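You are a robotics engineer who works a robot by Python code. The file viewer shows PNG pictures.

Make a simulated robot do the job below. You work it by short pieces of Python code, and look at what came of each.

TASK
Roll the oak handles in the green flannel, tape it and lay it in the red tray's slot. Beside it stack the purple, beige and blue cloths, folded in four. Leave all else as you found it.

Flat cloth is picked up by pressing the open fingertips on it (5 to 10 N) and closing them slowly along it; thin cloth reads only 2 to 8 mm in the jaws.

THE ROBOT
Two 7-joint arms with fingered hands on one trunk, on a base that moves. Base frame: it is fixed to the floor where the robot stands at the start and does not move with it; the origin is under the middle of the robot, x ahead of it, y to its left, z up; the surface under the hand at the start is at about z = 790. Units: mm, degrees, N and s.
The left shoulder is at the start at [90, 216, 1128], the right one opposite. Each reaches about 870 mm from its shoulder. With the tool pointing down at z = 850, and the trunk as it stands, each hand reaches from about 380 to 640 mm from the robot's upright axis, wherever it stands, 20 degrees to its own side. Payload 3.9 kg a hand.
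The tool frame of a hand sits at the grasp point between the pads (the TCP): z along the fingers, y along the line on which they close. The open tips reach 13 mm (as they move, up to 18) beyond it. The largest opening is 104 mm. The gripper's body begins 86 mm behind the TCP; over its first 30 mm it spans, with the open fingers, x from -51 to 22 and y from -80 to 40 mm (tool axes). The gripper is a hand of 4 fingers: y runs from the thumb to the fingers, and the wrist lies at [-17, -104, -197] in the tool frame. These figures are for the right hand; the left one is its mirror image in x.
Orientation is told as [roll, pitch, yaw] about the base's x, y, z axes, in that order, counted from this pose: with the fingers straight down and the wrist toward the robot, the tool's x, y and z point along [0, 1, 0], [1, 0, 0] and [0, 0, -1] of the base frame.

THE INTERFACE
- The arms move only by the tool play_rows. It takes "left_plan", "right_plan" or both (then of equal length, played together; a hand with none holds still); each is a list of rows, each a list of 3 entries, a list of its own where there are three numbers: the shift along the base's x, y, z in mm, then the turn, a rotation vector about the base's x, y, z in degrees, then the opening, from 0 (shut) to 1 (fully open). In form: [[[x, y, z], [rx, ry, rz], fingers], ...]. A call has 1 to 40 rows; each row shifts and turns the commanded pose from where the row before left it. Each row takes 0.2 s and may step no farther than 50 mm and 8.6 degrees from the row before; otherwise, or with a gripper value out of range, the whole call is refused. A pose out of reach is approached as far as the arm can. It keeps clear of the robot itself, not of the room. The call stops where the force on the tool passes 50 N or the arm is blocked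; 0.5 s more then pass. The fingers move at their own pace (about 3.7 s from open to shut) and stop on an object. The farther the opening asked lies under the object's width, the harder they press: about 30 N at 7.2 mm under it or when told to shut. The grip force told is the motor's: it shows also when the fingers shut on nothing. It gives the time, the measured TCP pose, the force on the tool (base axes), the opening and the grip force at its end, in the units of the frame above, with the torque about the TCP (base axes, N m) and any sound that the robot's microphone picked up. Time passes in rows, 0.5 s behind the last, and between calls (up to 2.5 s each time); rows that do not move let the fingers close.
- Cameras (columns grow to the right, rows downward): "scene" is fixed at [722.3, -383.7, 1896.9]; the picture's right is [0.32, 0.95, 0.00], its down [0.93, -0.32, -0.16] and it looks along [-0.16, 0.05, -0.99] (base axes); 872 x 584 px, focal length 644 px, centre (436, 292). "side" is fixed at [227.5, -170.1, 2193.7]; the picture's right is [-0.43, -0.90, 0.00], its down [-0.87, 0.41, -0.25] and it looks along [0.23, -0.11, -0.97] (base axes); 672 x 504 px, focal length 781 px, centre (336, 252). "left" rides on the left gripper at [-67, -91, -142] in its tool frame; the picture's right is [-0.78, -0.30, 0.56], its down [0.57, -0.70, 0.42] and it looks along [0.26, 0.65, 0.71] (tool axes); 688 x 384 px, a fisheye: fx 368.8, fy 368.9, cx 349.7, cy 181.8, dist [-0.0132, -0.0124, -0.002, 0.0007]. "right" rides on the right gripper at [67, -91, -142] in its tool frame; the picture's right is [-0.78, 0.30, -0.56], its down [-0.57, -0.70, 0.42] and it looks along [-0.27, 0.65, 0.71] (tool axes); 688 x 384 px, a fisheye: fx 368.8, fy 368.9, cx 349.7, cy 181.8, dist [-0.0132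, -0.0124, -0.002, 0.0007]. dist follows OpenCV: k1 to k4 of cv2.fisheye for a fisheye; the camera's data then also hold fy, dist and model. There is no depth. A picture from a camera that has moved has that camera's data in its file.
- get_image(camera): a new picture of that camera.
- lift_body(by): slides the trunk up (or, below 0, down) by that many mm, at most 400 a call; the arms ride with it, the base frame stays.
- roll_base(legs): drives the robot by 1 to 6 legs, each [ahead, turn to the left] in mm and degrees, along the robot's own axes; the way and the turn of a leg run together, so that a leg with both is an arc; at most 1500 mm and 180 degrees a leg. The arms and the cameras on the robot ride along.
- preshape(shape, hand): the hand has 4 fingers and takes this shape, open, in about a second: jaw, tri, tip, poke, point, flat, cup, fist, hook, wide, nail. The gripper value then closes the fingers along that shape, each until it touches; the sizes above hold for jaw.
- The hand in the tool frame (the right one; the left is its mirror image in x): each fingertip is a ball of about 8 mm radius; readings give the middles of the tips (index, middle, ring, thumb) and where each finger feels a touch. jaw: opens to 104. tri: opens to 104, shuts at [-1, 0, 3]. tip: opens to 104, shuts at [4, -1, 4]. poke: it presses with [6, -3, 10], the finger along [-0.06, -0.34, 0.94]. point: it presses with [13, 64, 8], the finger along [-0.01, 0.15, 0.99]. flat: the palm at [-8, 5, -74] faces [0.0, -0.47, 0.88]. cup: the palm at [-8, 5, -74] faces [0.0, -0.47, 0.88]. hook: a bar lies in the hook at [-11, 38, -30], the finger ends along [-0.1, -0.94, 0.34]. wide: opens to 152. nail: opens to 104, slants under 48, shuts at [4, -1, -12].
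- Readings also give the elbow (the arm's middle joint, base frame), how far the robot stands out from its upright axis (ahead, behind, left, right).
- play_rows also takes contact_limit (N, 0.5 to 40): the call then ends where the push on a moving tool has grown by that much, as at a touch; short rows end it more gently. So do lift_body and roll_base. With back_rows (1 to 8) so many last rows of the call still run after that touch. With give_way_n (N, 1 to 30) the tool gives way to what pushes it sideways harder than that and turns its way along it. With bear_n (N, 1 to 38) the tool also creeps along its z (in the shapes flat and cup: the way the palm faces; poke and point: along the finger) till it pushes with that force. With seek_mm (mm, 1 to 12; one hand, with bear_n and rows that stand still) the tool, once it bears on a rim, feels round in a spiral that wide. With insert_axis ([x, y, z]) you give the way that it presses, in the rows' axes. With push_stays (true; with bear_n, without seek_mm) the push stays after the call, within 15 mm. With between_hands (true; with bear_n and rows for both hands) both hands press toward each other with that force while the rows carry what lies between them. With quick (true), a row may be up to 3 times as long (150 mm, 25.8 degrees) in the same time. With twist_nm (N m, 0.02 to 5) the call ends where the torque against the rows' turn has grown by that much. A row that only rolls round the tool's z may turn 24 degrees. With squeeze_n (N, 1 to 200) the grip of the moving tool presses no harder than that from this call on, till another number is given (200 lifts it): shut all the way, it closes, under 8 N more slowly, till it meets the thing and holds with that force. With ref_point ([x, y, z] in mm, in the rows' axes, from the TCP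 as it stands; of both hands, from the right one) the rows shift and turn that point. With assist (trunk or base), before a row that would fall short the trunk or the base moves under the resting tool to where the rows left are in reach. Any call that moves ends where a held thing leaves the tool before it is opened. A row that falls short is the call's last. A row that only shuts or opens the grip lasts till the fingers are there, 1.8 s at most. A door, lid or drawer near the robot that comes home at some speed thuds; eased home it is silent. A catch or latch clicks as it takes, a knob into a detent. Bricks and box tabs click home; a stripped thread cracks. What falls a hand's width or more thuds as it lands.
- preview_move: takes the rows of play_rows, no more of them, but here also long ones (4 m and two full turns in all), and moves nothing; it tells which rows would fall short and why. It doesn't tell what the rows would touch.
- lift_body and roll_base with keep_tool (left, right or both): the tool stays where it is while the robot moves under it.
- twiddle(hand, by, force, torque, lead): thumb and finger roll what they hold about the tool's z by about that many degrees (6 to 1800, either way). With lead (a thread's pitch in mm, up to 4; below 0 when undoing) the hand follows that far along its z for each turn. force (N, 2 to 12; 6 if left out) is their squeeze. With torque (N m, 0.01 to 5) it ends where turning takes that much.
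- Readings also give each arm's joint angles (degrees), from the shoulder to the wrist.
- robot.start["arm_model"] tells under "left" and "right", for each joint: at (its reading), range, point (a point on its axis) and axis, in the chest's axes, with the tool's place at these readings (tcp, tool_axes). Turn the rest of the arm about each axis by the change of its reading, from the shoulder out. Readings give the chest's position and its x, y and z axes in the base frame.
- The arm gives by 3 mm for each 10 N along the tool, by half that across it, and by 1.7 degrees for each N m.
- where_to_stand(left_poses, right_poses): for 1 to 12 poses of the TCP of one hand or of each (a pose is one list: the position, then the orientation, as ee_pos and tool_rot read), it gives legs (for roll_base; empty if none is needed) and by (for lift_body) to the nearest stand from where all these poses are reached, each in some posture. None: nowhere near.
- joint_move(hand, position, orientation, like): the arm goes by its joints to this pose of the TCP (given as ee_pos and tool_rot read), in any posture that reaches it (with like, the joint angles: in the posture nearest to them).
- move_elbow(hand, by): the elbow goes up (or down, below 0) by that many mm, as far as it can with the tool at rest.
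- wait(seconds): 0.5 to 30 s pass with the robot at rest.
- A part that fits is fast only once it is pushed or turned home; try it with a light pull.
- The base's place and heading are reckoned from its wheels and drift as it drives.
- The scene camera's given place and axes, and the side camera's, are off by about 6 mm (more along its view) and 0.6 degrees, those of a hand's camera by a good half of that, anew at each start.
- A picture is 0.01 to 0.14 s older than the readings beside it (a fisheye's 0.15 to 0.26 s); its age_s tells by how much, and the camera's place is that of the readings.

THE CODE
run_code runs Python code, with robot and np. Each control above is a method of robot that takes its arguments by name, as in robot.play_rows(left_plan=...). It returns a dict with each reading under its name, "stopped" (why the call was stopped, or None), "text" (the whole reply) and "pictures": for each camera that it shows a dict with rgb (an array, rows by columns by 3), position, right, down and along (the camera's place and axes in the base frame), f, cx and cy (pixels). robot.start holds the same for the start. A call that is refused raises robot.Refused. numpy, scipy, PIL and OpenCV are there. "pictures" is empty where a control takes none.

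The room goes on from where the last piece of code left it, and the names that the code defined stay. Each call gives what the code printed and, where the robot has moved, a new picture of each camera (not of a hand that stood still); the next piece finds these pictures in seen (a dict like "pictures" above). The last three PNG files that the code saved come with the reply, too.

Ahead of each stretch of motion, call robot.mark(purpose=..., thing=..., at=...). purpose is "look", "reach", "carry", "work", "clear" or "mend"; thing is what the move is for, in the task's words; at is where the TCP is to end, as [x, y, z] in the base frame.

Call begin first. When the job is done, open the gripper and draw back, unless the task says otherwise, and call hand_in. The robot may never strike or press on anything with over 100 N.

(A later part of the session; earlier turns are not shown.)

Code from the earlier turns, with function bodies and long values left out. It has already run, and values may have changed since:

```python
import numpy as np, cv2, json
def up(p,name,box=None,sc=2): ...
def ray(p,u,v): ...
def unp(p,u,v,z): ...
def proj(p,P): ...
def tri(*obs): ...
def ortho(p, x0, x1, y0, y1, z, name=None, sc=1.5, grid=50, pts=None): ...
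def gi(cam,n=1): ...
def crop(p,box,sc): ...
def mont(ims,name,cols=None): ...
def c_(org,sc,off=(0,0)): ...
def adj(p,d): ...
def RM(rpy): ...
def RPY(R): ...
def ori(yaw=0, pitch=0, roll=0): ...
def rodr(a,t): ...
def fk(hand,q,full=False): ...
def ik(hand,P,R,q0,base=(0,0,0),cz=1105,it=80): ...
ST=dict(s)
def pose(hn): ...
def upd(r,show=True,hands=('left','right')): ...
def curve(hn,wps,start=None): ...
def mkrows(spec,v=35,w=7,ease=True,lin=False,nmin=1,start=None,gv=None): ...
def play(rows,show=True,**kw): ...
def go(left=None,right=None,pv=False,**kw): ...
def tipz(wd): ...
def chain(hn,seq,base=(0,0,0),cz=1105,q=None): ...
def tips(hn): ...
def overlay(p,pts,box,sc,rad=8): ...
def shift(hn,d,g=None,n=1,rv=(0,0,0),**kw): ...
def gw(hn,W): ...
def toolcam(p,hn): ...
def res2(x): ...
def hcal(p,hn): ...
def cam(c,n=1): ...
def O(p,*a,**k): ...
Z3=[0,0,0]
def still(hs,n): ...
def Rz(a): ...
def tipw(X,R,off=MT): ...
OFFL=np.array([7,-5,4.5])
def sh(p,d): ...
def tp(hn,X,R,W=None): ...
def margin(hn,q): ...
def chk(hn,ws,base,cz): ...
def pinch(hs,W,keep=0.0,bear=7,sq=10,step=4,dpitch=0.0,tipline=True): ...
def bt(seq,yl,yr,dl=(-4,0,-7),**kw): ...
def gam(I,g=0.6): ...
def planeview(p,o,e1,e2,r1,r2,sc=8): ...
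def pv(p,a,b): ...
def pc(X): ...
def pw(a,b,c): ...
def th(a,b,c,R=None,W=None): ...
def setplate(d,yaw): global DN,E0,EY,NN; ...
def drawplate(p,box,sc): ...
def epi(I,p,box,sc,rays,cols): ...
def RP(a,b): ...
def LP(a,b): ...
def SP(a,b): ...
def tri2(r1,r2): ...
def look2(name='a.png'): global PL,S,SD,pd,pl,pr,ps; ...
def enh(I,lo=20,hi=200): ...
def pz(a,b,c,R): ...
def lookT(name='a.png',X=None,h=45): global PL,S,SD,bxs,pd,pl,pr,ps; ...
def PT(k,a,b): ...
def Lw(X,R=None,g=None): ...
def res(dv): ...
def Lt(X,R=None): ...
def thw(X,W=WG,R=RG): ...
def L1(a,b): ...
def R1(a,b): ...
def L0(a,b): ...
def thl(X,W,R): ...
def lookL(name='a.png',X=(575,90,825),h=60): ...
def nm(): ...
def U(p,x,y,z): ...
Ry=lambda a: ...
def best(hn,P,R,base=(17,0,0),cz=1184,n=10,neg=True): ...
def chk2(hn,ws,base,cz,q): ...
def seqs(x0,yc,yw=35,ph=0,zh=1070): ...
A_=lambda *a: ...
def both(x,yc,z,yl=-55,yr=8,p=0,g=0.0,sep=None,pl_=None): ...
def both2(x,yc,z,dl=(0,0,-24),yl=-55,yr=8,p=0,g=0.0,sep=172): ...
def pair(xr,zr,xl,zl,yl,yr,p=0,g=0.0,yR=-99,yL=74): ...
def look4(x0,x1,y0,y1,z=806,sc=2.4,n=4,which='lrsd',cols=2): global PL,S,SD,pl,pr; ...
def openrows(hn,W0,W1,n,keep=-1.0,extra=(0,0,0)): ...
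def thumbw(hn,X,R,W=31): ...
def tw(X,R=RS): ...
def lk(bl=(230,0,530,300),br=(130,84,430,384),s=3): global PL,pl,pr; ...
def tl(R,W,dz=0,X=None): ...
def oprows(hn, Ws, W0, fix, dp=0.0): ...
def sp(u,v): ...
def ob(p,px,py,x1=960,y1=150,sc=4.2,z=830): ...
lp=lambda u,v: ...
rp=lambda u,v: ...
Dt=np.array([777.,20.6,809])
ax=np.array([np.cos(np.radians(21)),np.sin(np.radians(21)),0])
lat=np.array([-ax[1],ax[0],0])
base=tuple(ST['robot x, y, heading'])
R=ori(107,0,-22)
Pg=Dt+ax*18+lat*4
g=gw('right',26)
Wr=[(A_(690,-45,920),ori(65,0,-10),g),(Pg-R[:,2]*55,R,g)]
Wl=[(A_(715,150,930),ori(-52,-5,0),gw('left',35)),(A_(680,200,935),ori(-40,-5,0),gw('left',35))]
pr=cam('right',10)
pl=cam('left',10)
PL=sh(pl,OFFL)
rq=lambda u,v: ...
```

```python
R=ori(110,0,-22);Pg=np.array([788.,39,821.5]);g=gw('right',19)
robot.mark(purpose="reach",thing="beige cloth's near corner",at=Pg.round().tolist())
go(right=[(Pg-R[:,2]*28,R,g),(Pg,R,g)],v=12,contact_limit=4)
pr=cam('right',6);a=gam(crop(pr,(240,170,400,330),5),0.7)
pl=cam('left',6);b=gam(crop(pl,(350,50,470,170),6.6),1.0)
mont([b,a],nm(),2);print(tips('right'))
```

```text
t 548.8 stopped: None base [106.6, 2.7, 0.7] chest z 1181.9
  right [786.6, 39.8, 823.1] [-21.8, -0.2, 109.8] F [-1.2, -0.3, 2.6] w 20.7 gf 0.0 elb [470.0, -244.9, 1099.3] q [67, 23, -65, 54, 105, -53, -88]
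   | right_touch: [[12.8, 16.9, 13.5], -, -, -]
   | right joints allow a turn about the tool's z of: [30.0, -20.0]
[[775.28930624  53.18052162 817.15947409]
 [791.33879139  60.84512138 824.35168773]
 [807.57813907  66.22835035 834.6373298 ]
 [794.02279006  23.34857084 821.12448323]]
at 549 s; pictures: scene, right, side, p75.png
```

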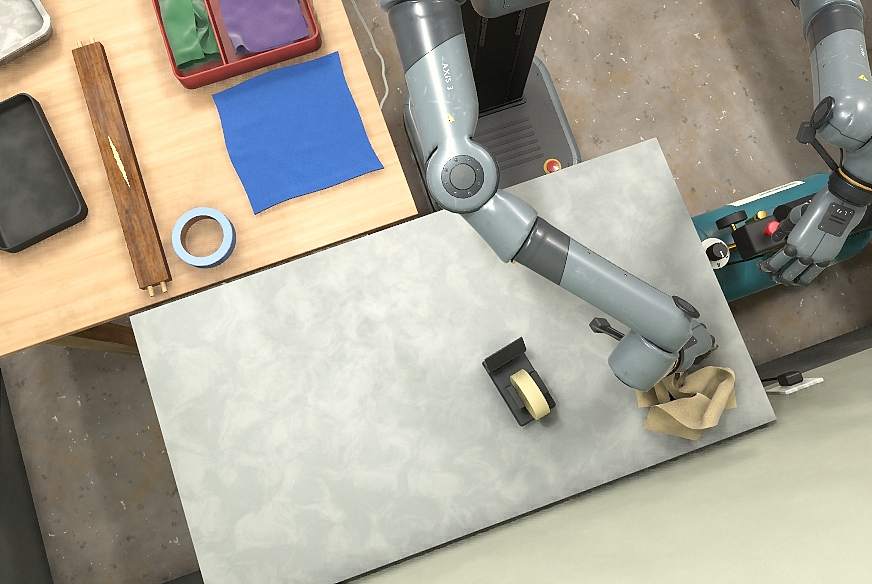

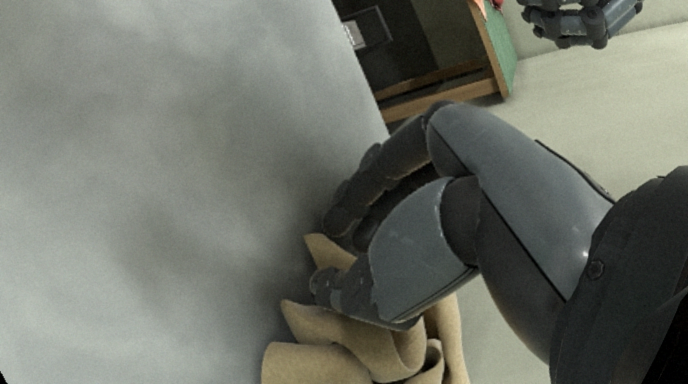

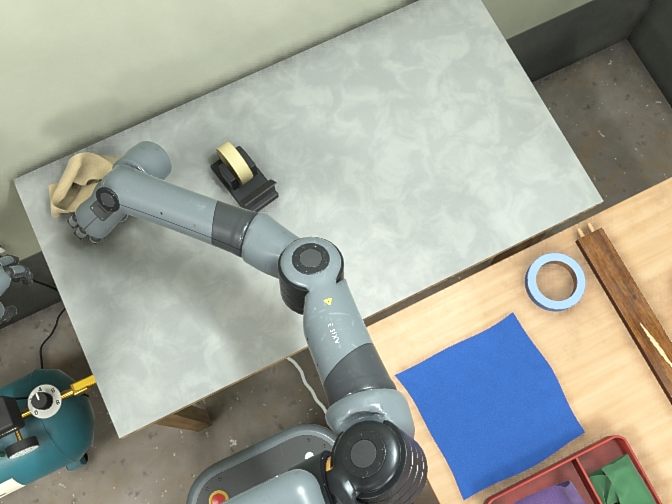

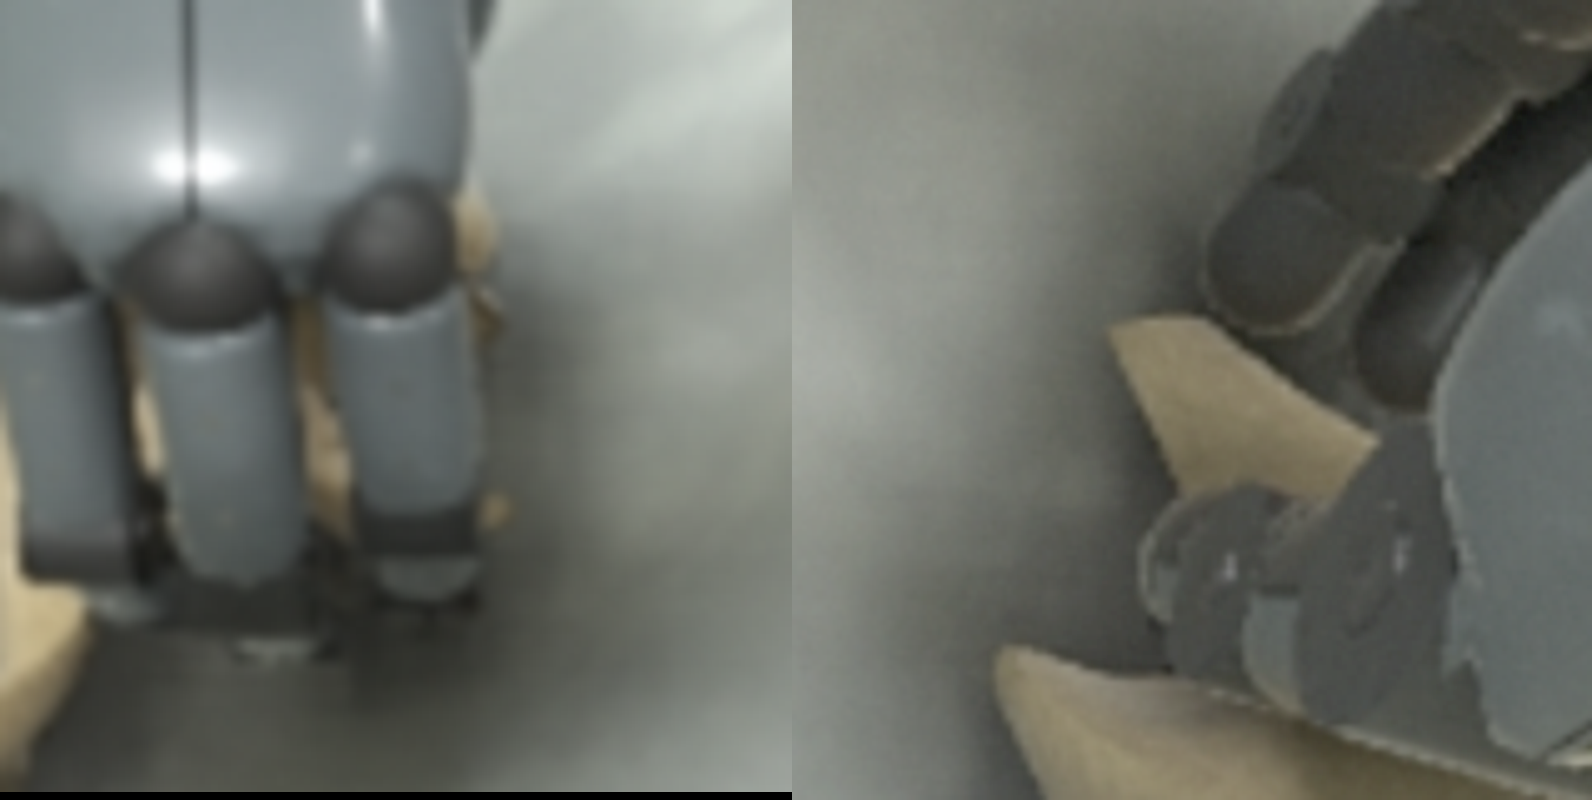

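```python
rows=[[[0,0,1.5],Z3,gw('right',14)]]+[[Z3,Z3,0.0]]*5
play({'right_plan':rows},squeeze_n=22)
pr=cam('right',6);mont([gam(crop(pr,(240,170,400,330),5),0.7)],nm(),1);print(tips('right'))
```

```text
t 550.4 stopped: None base [106.7, 2.7, 0.7] chest z 1181.9
  right [787.5, 39.3, 822.7] [-21.8, -0.1, 109.8] F [-0.3, -0.2, -0.1] w 8.5 gf 9.7 elb [470.9, -245.1, 1098.9] q [68, 23, -65, 54, 105, -53, -88]
   | left_mean force: [-0.39, -0.06, -0.18]
   | right_mean force: [-0.19, -0.09, -0.53]
   | right_touch: [[12.4, 11.9, 13.5], -, -, -]
   | right joints allow a turn about the tool's z of: [30.0, -20.0]
[[778.27977155  47.25776519 816.66498877]
 [793.72891901  54.50672666 824.002318  ]
 [810.75122272  55.30309464 833.6307641 ]
 [788.83372419  33.51218088 821.22272898]]
at 550 s; pictures: scene, right, side, p76.png
```

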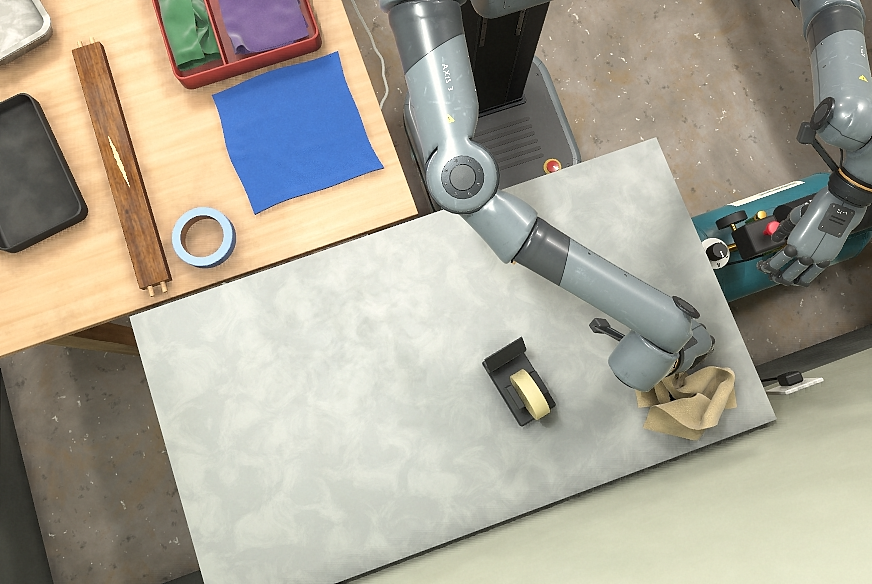

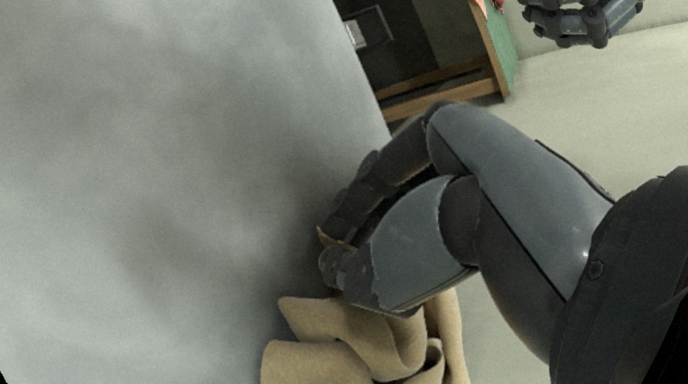

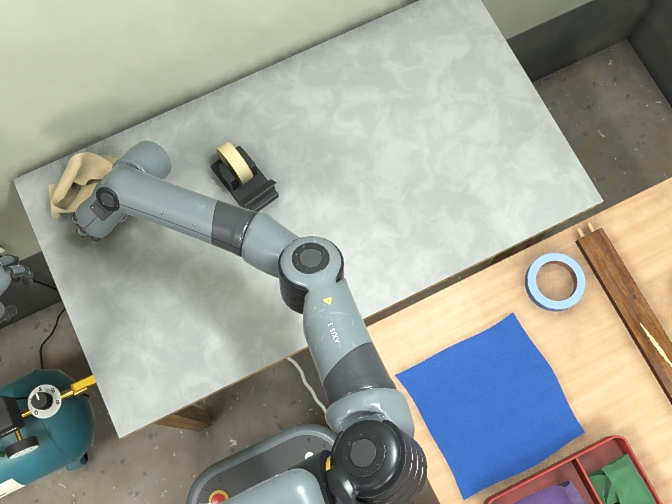

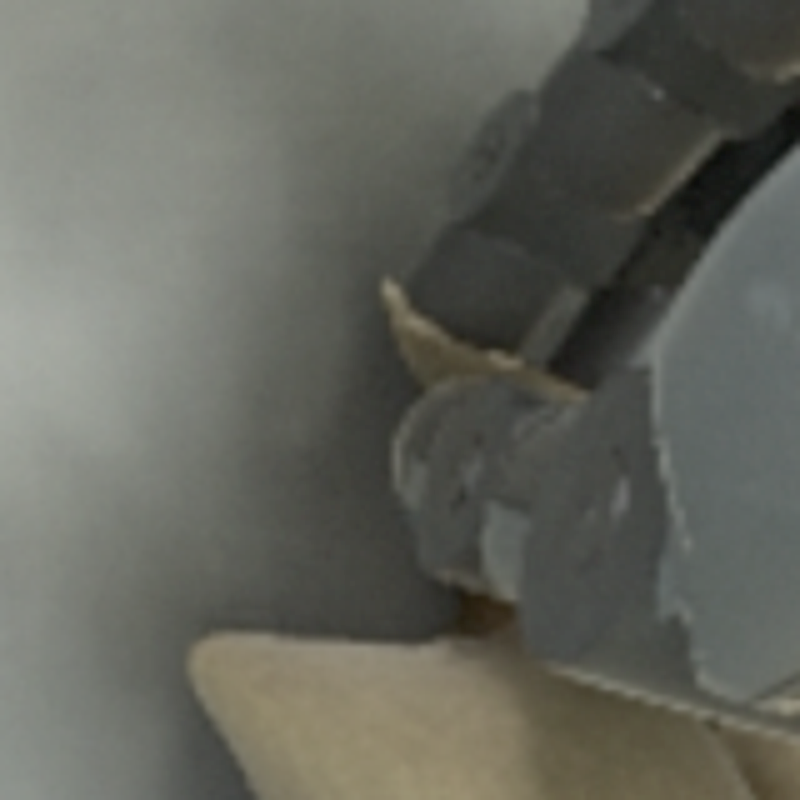

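```python
robot.mark(purpose="work",thing="beige cloth (open it out)",at=[640,-50,950])
play(still(['right'],3),show=False)
Wr=[(A_(775,32,850),ori(108,0,-22),0.0),(A_(720,0,915),ori(102,0,-18),0.0),(A_(640,-50,950),ori(95,0,-10),0.0)]
go(right=Wr,v=16)
OFFS=np.array([-4.5,6.,4.])
look4(560,960,-150,180,z=810,sc=2.2,n=6)
mont([gam(crop(pl,(200,0,688,384),1.8),1.0),gam(crop(pr,(0,0,488,384),1.8),0.8)],nm(),2)
```

```text
t 554.8 stopped: None base [106.7, 2.7, 0.7] chest z 1181.7
  right [639.9, -50.4, 950.0] [-10.2, -0.2, 95.4] F [-0.1, 0.1, -0.6] w 1.2 gf 22.3 elb [403.0, -422.0, 1190.0] q [69, 65, -69, 115, 102, -49, -41]
   | right joints allow a turn about the tool's z of: [170.0, -160.0]
at 555 s; pictures: scene, right, side, p77.png, p78.png
```

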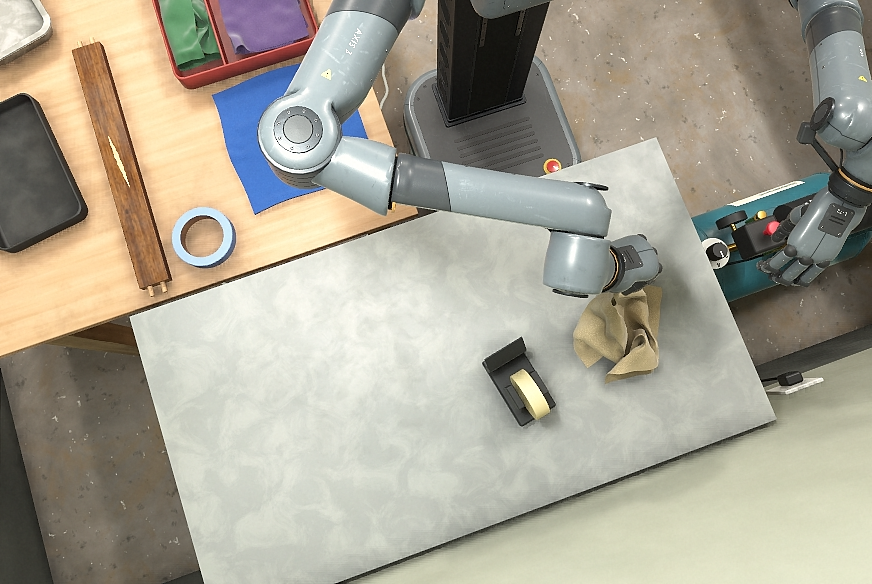

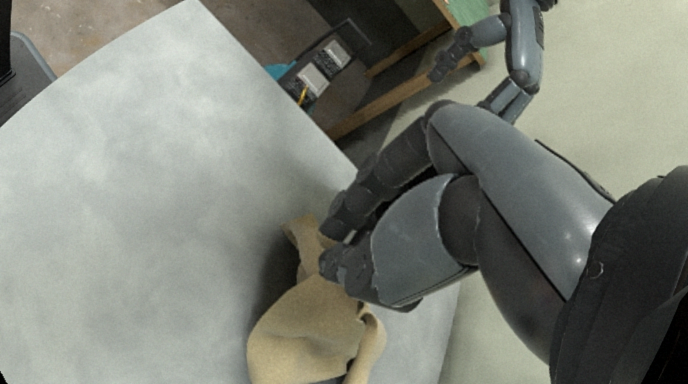

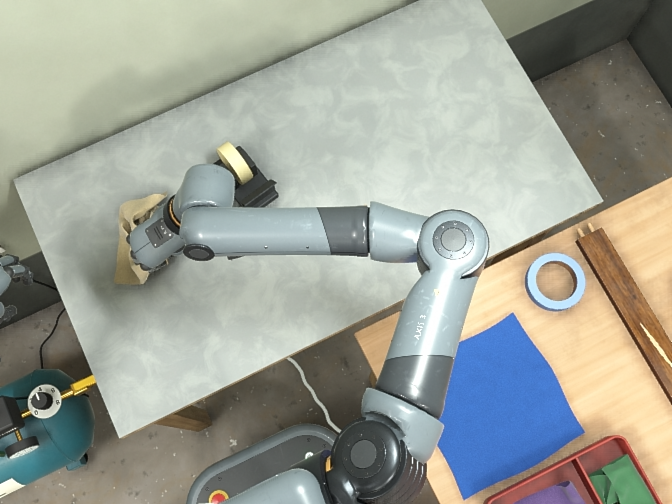

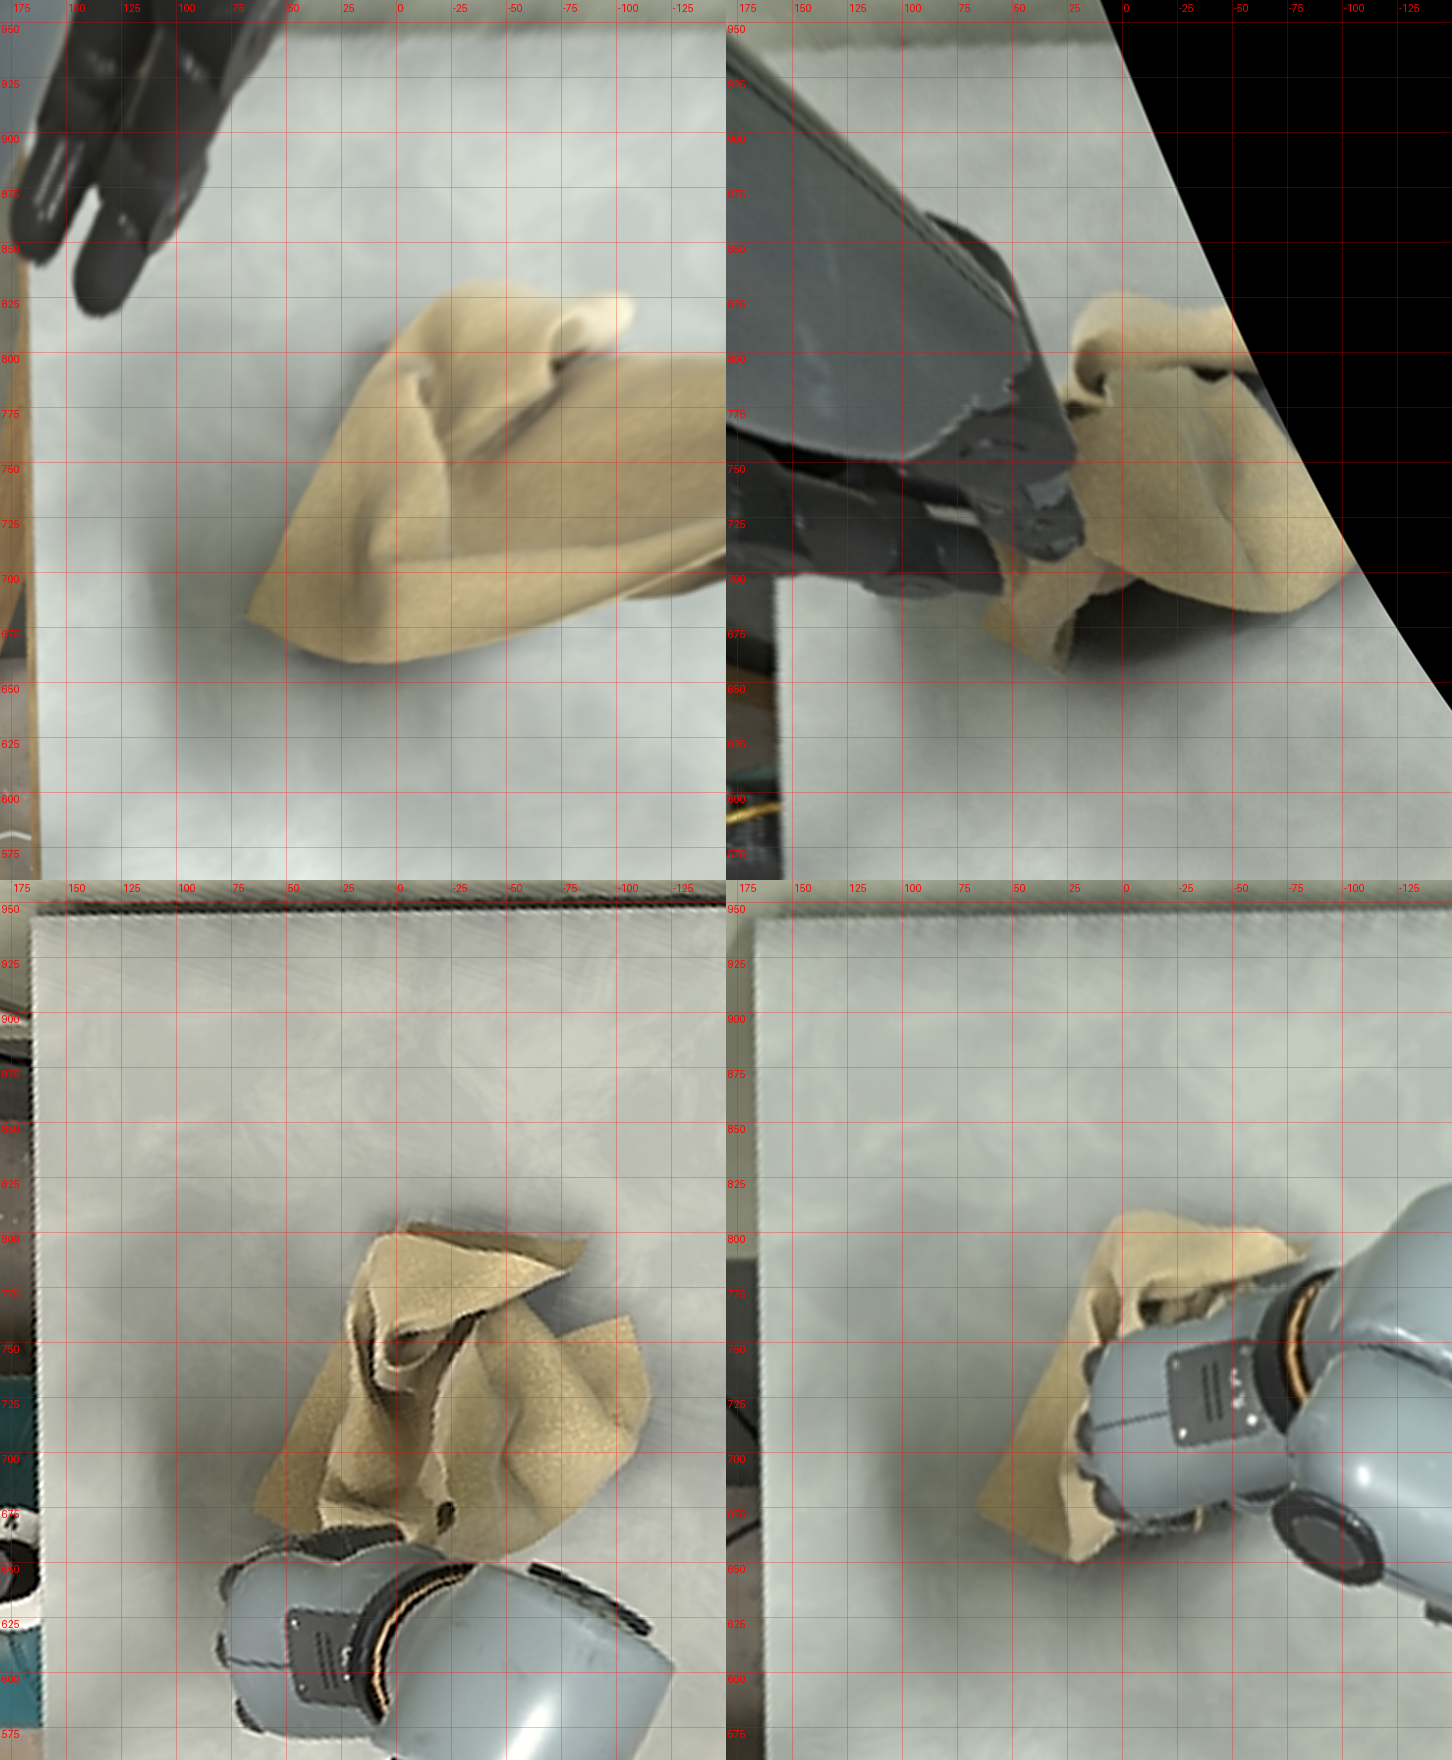

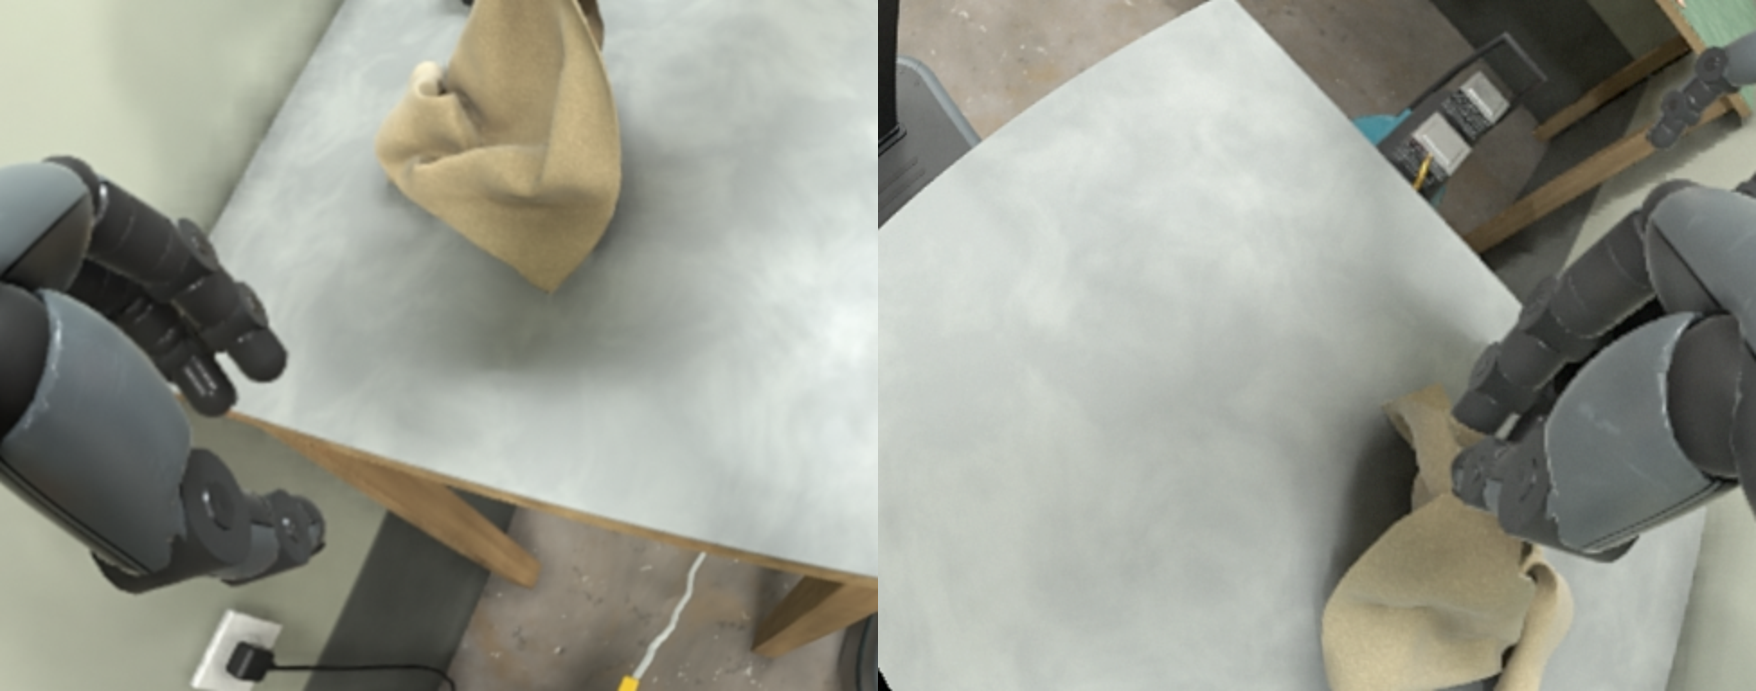

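```python
pr=cam('right',12);pl=cam('left',12);PL=sh(pl,OFFL);S=sh(cam('scene',12),OFFS);SD=sh(cam('side',12),OFFS)
mont([gam(crop(pl,(395,0,575,180),5),1.2),gam(crop(pr,(230,200,410,380),5),0.9)],nm(),2)
mont([gam(O(p_,620,820,-130,90,808,sc=4,grid=25),1.1) for p_ in (S,SD)],nm(),2)
```

```text
at 555 s; pictures: p79.png, p80.png
```

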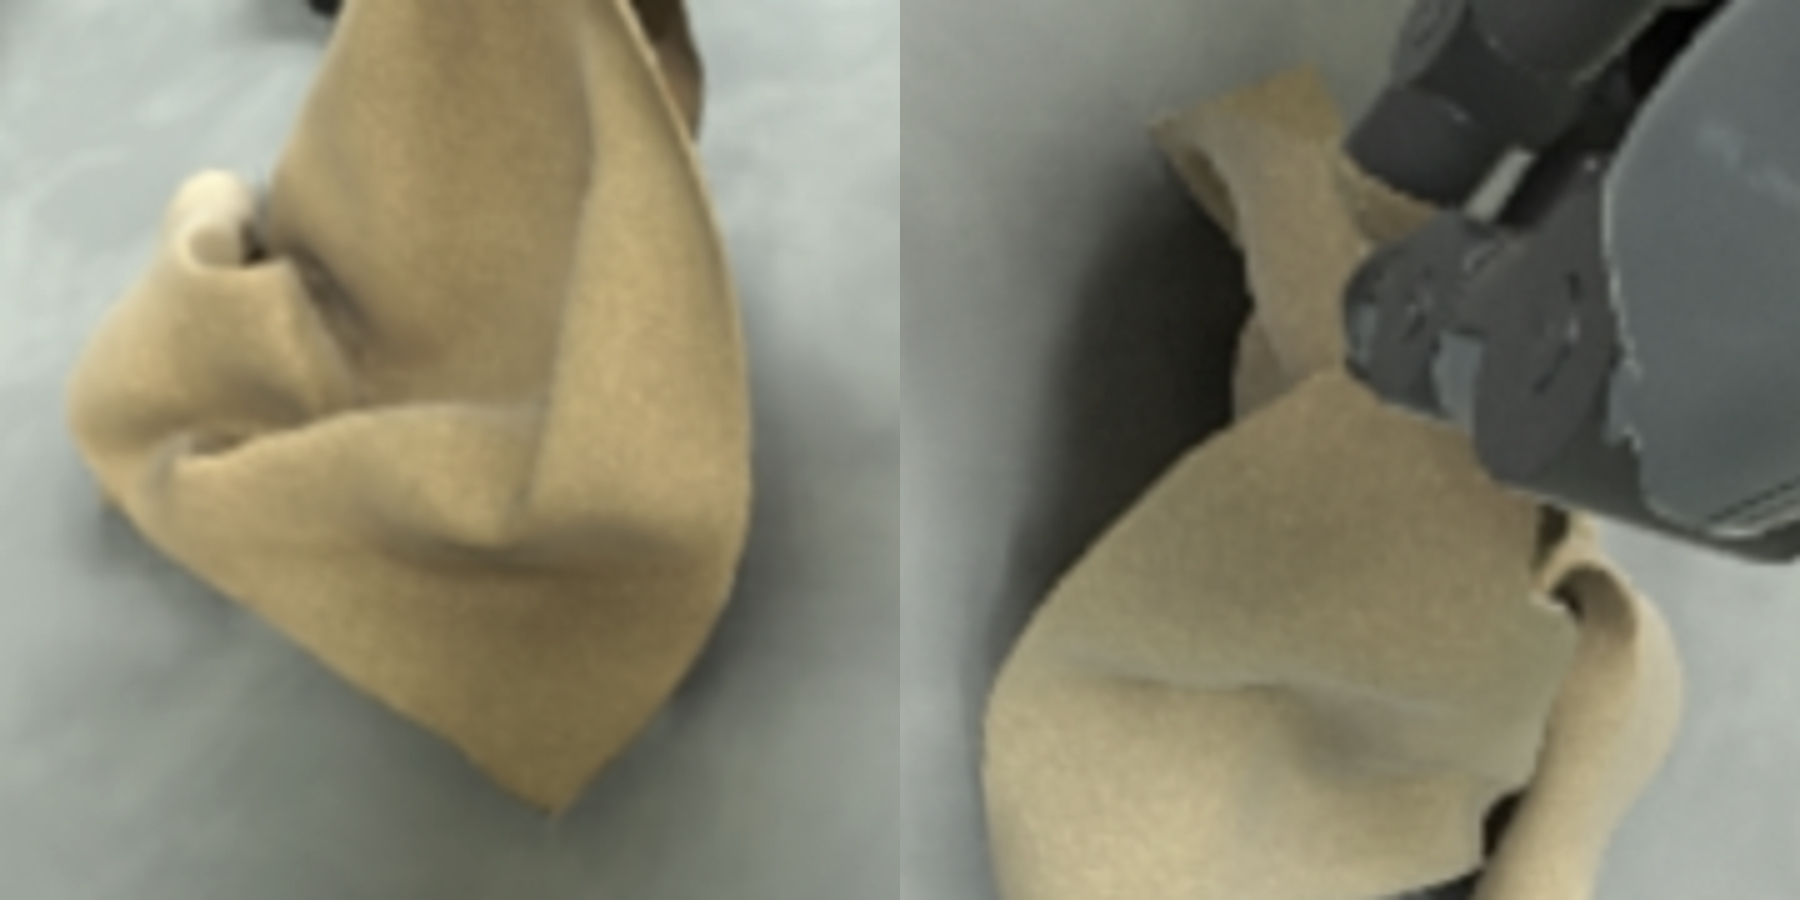

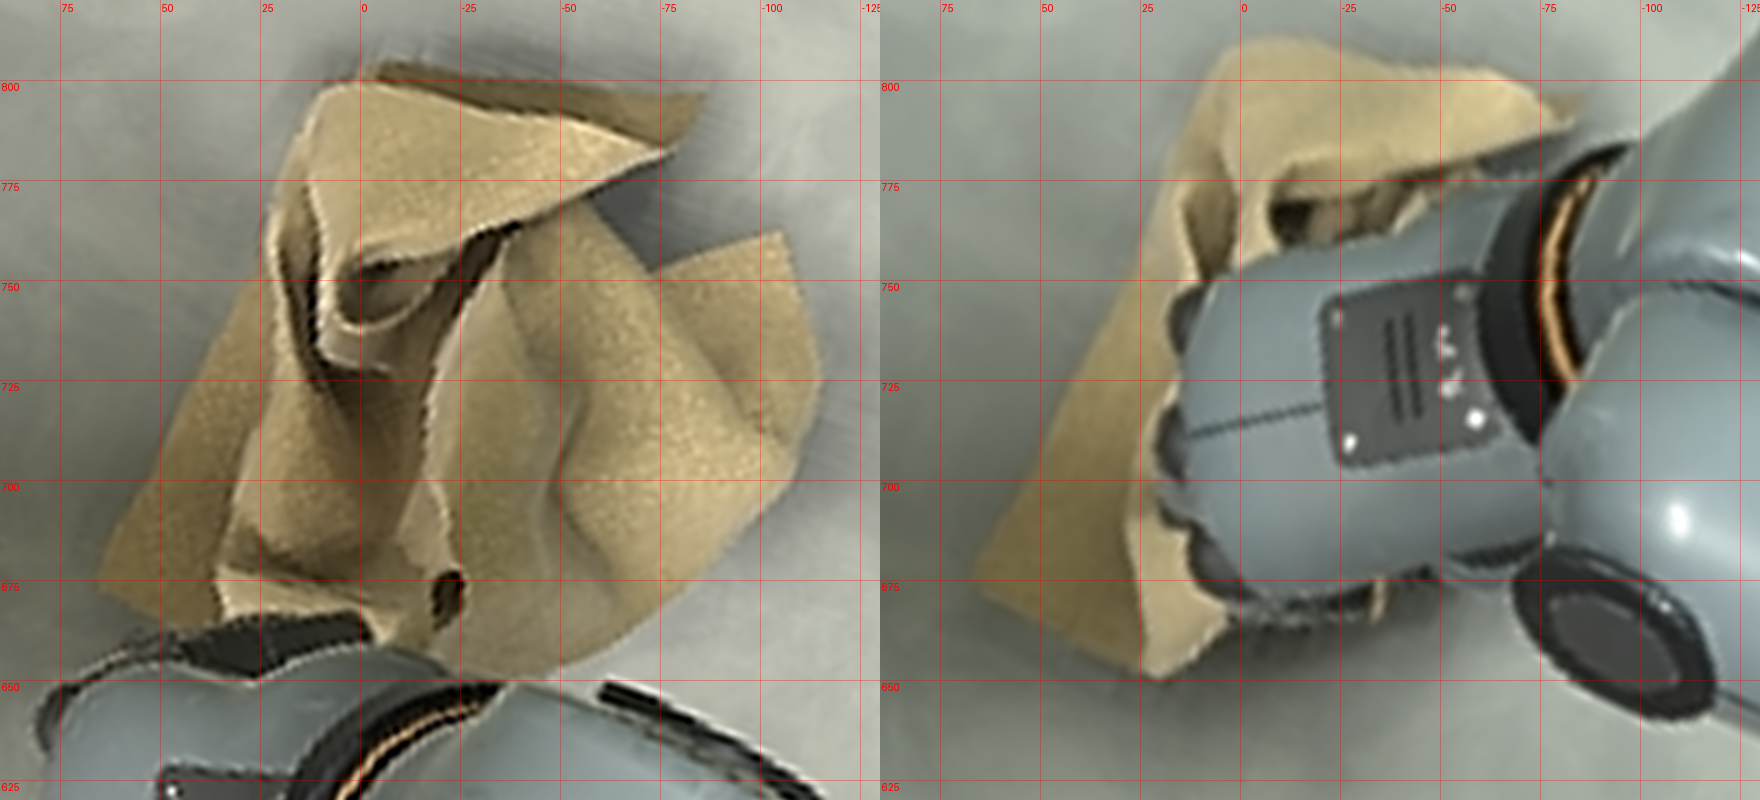

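```python
robot.mark(purpose="reach",thing="beige cloth's second corner",at=[675,45,880])
Wr=[(A_(615,-95,925),ori(97,0,-12),0.0),(A_(590,-135,868),ori(100,0,-15),0.0)]
Wl=[(A_(672,140,920),ori(-55,-3,0),gw('left',35)),(A_(662,72,885),ori(-68,0,0),gw('left',35))]
go(left=Wl,right=Wr,pv=True)
go(left=Wl,right=Wr,v=15)
look4(560,820,-160,120,z=808,sc=3,n=6)
mont([gam(crop(pl,(250,50,600,384),2.6),1.0),gam(crop(pr,(100,50,450,384),2.6),0.8)],nm(),2)
```

```text
6 rows: every row is in reach
left fingertips at the last pose, as now bent (base frame): [[663.0, 45.0, 881.0], [682.0, 52.0, 881.0], [701.0, 60.0, 884.0], [652.0, 97.0, 882.0]]
right fingertips at the last pose, as now bent (base frame): [[582.0, -126.0, 861.0], [600.0, -123.0, 866.0], [618.0, -127.0, 875.0], [590.0, -141.0, 866.0]]
t 557.4 stopped: None base [106.7, 2.7, 0.7] chest z 1182.7
  left [661.9, 71.9, 884.6] [0.0, 0.2, -68.2] F [-0.3, -0.1, -0.2] w 36.3 gf 0.0 elb [352.1, 358.0, 990.0] q [32, 34, -30, 107, 62, -77, -21]
  right [589.6, -135.2, 867.2] [-14.7, -0.2, 99.8] F [-0.4, 0.1, -0.5] w 1.2 gf 22.3 elb [335.0, -473.1, 1183.8] q [55, 79, -71, 124, 102, -39, -59]
   | left joints allow a turn about the tool's z of: [170.0, -120.0]
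   | right joints allow a turn about the tool's z of: [20.0, -210.0]
at 557 s; pictures: scene, right, left, side, p81.png, p82.png
```

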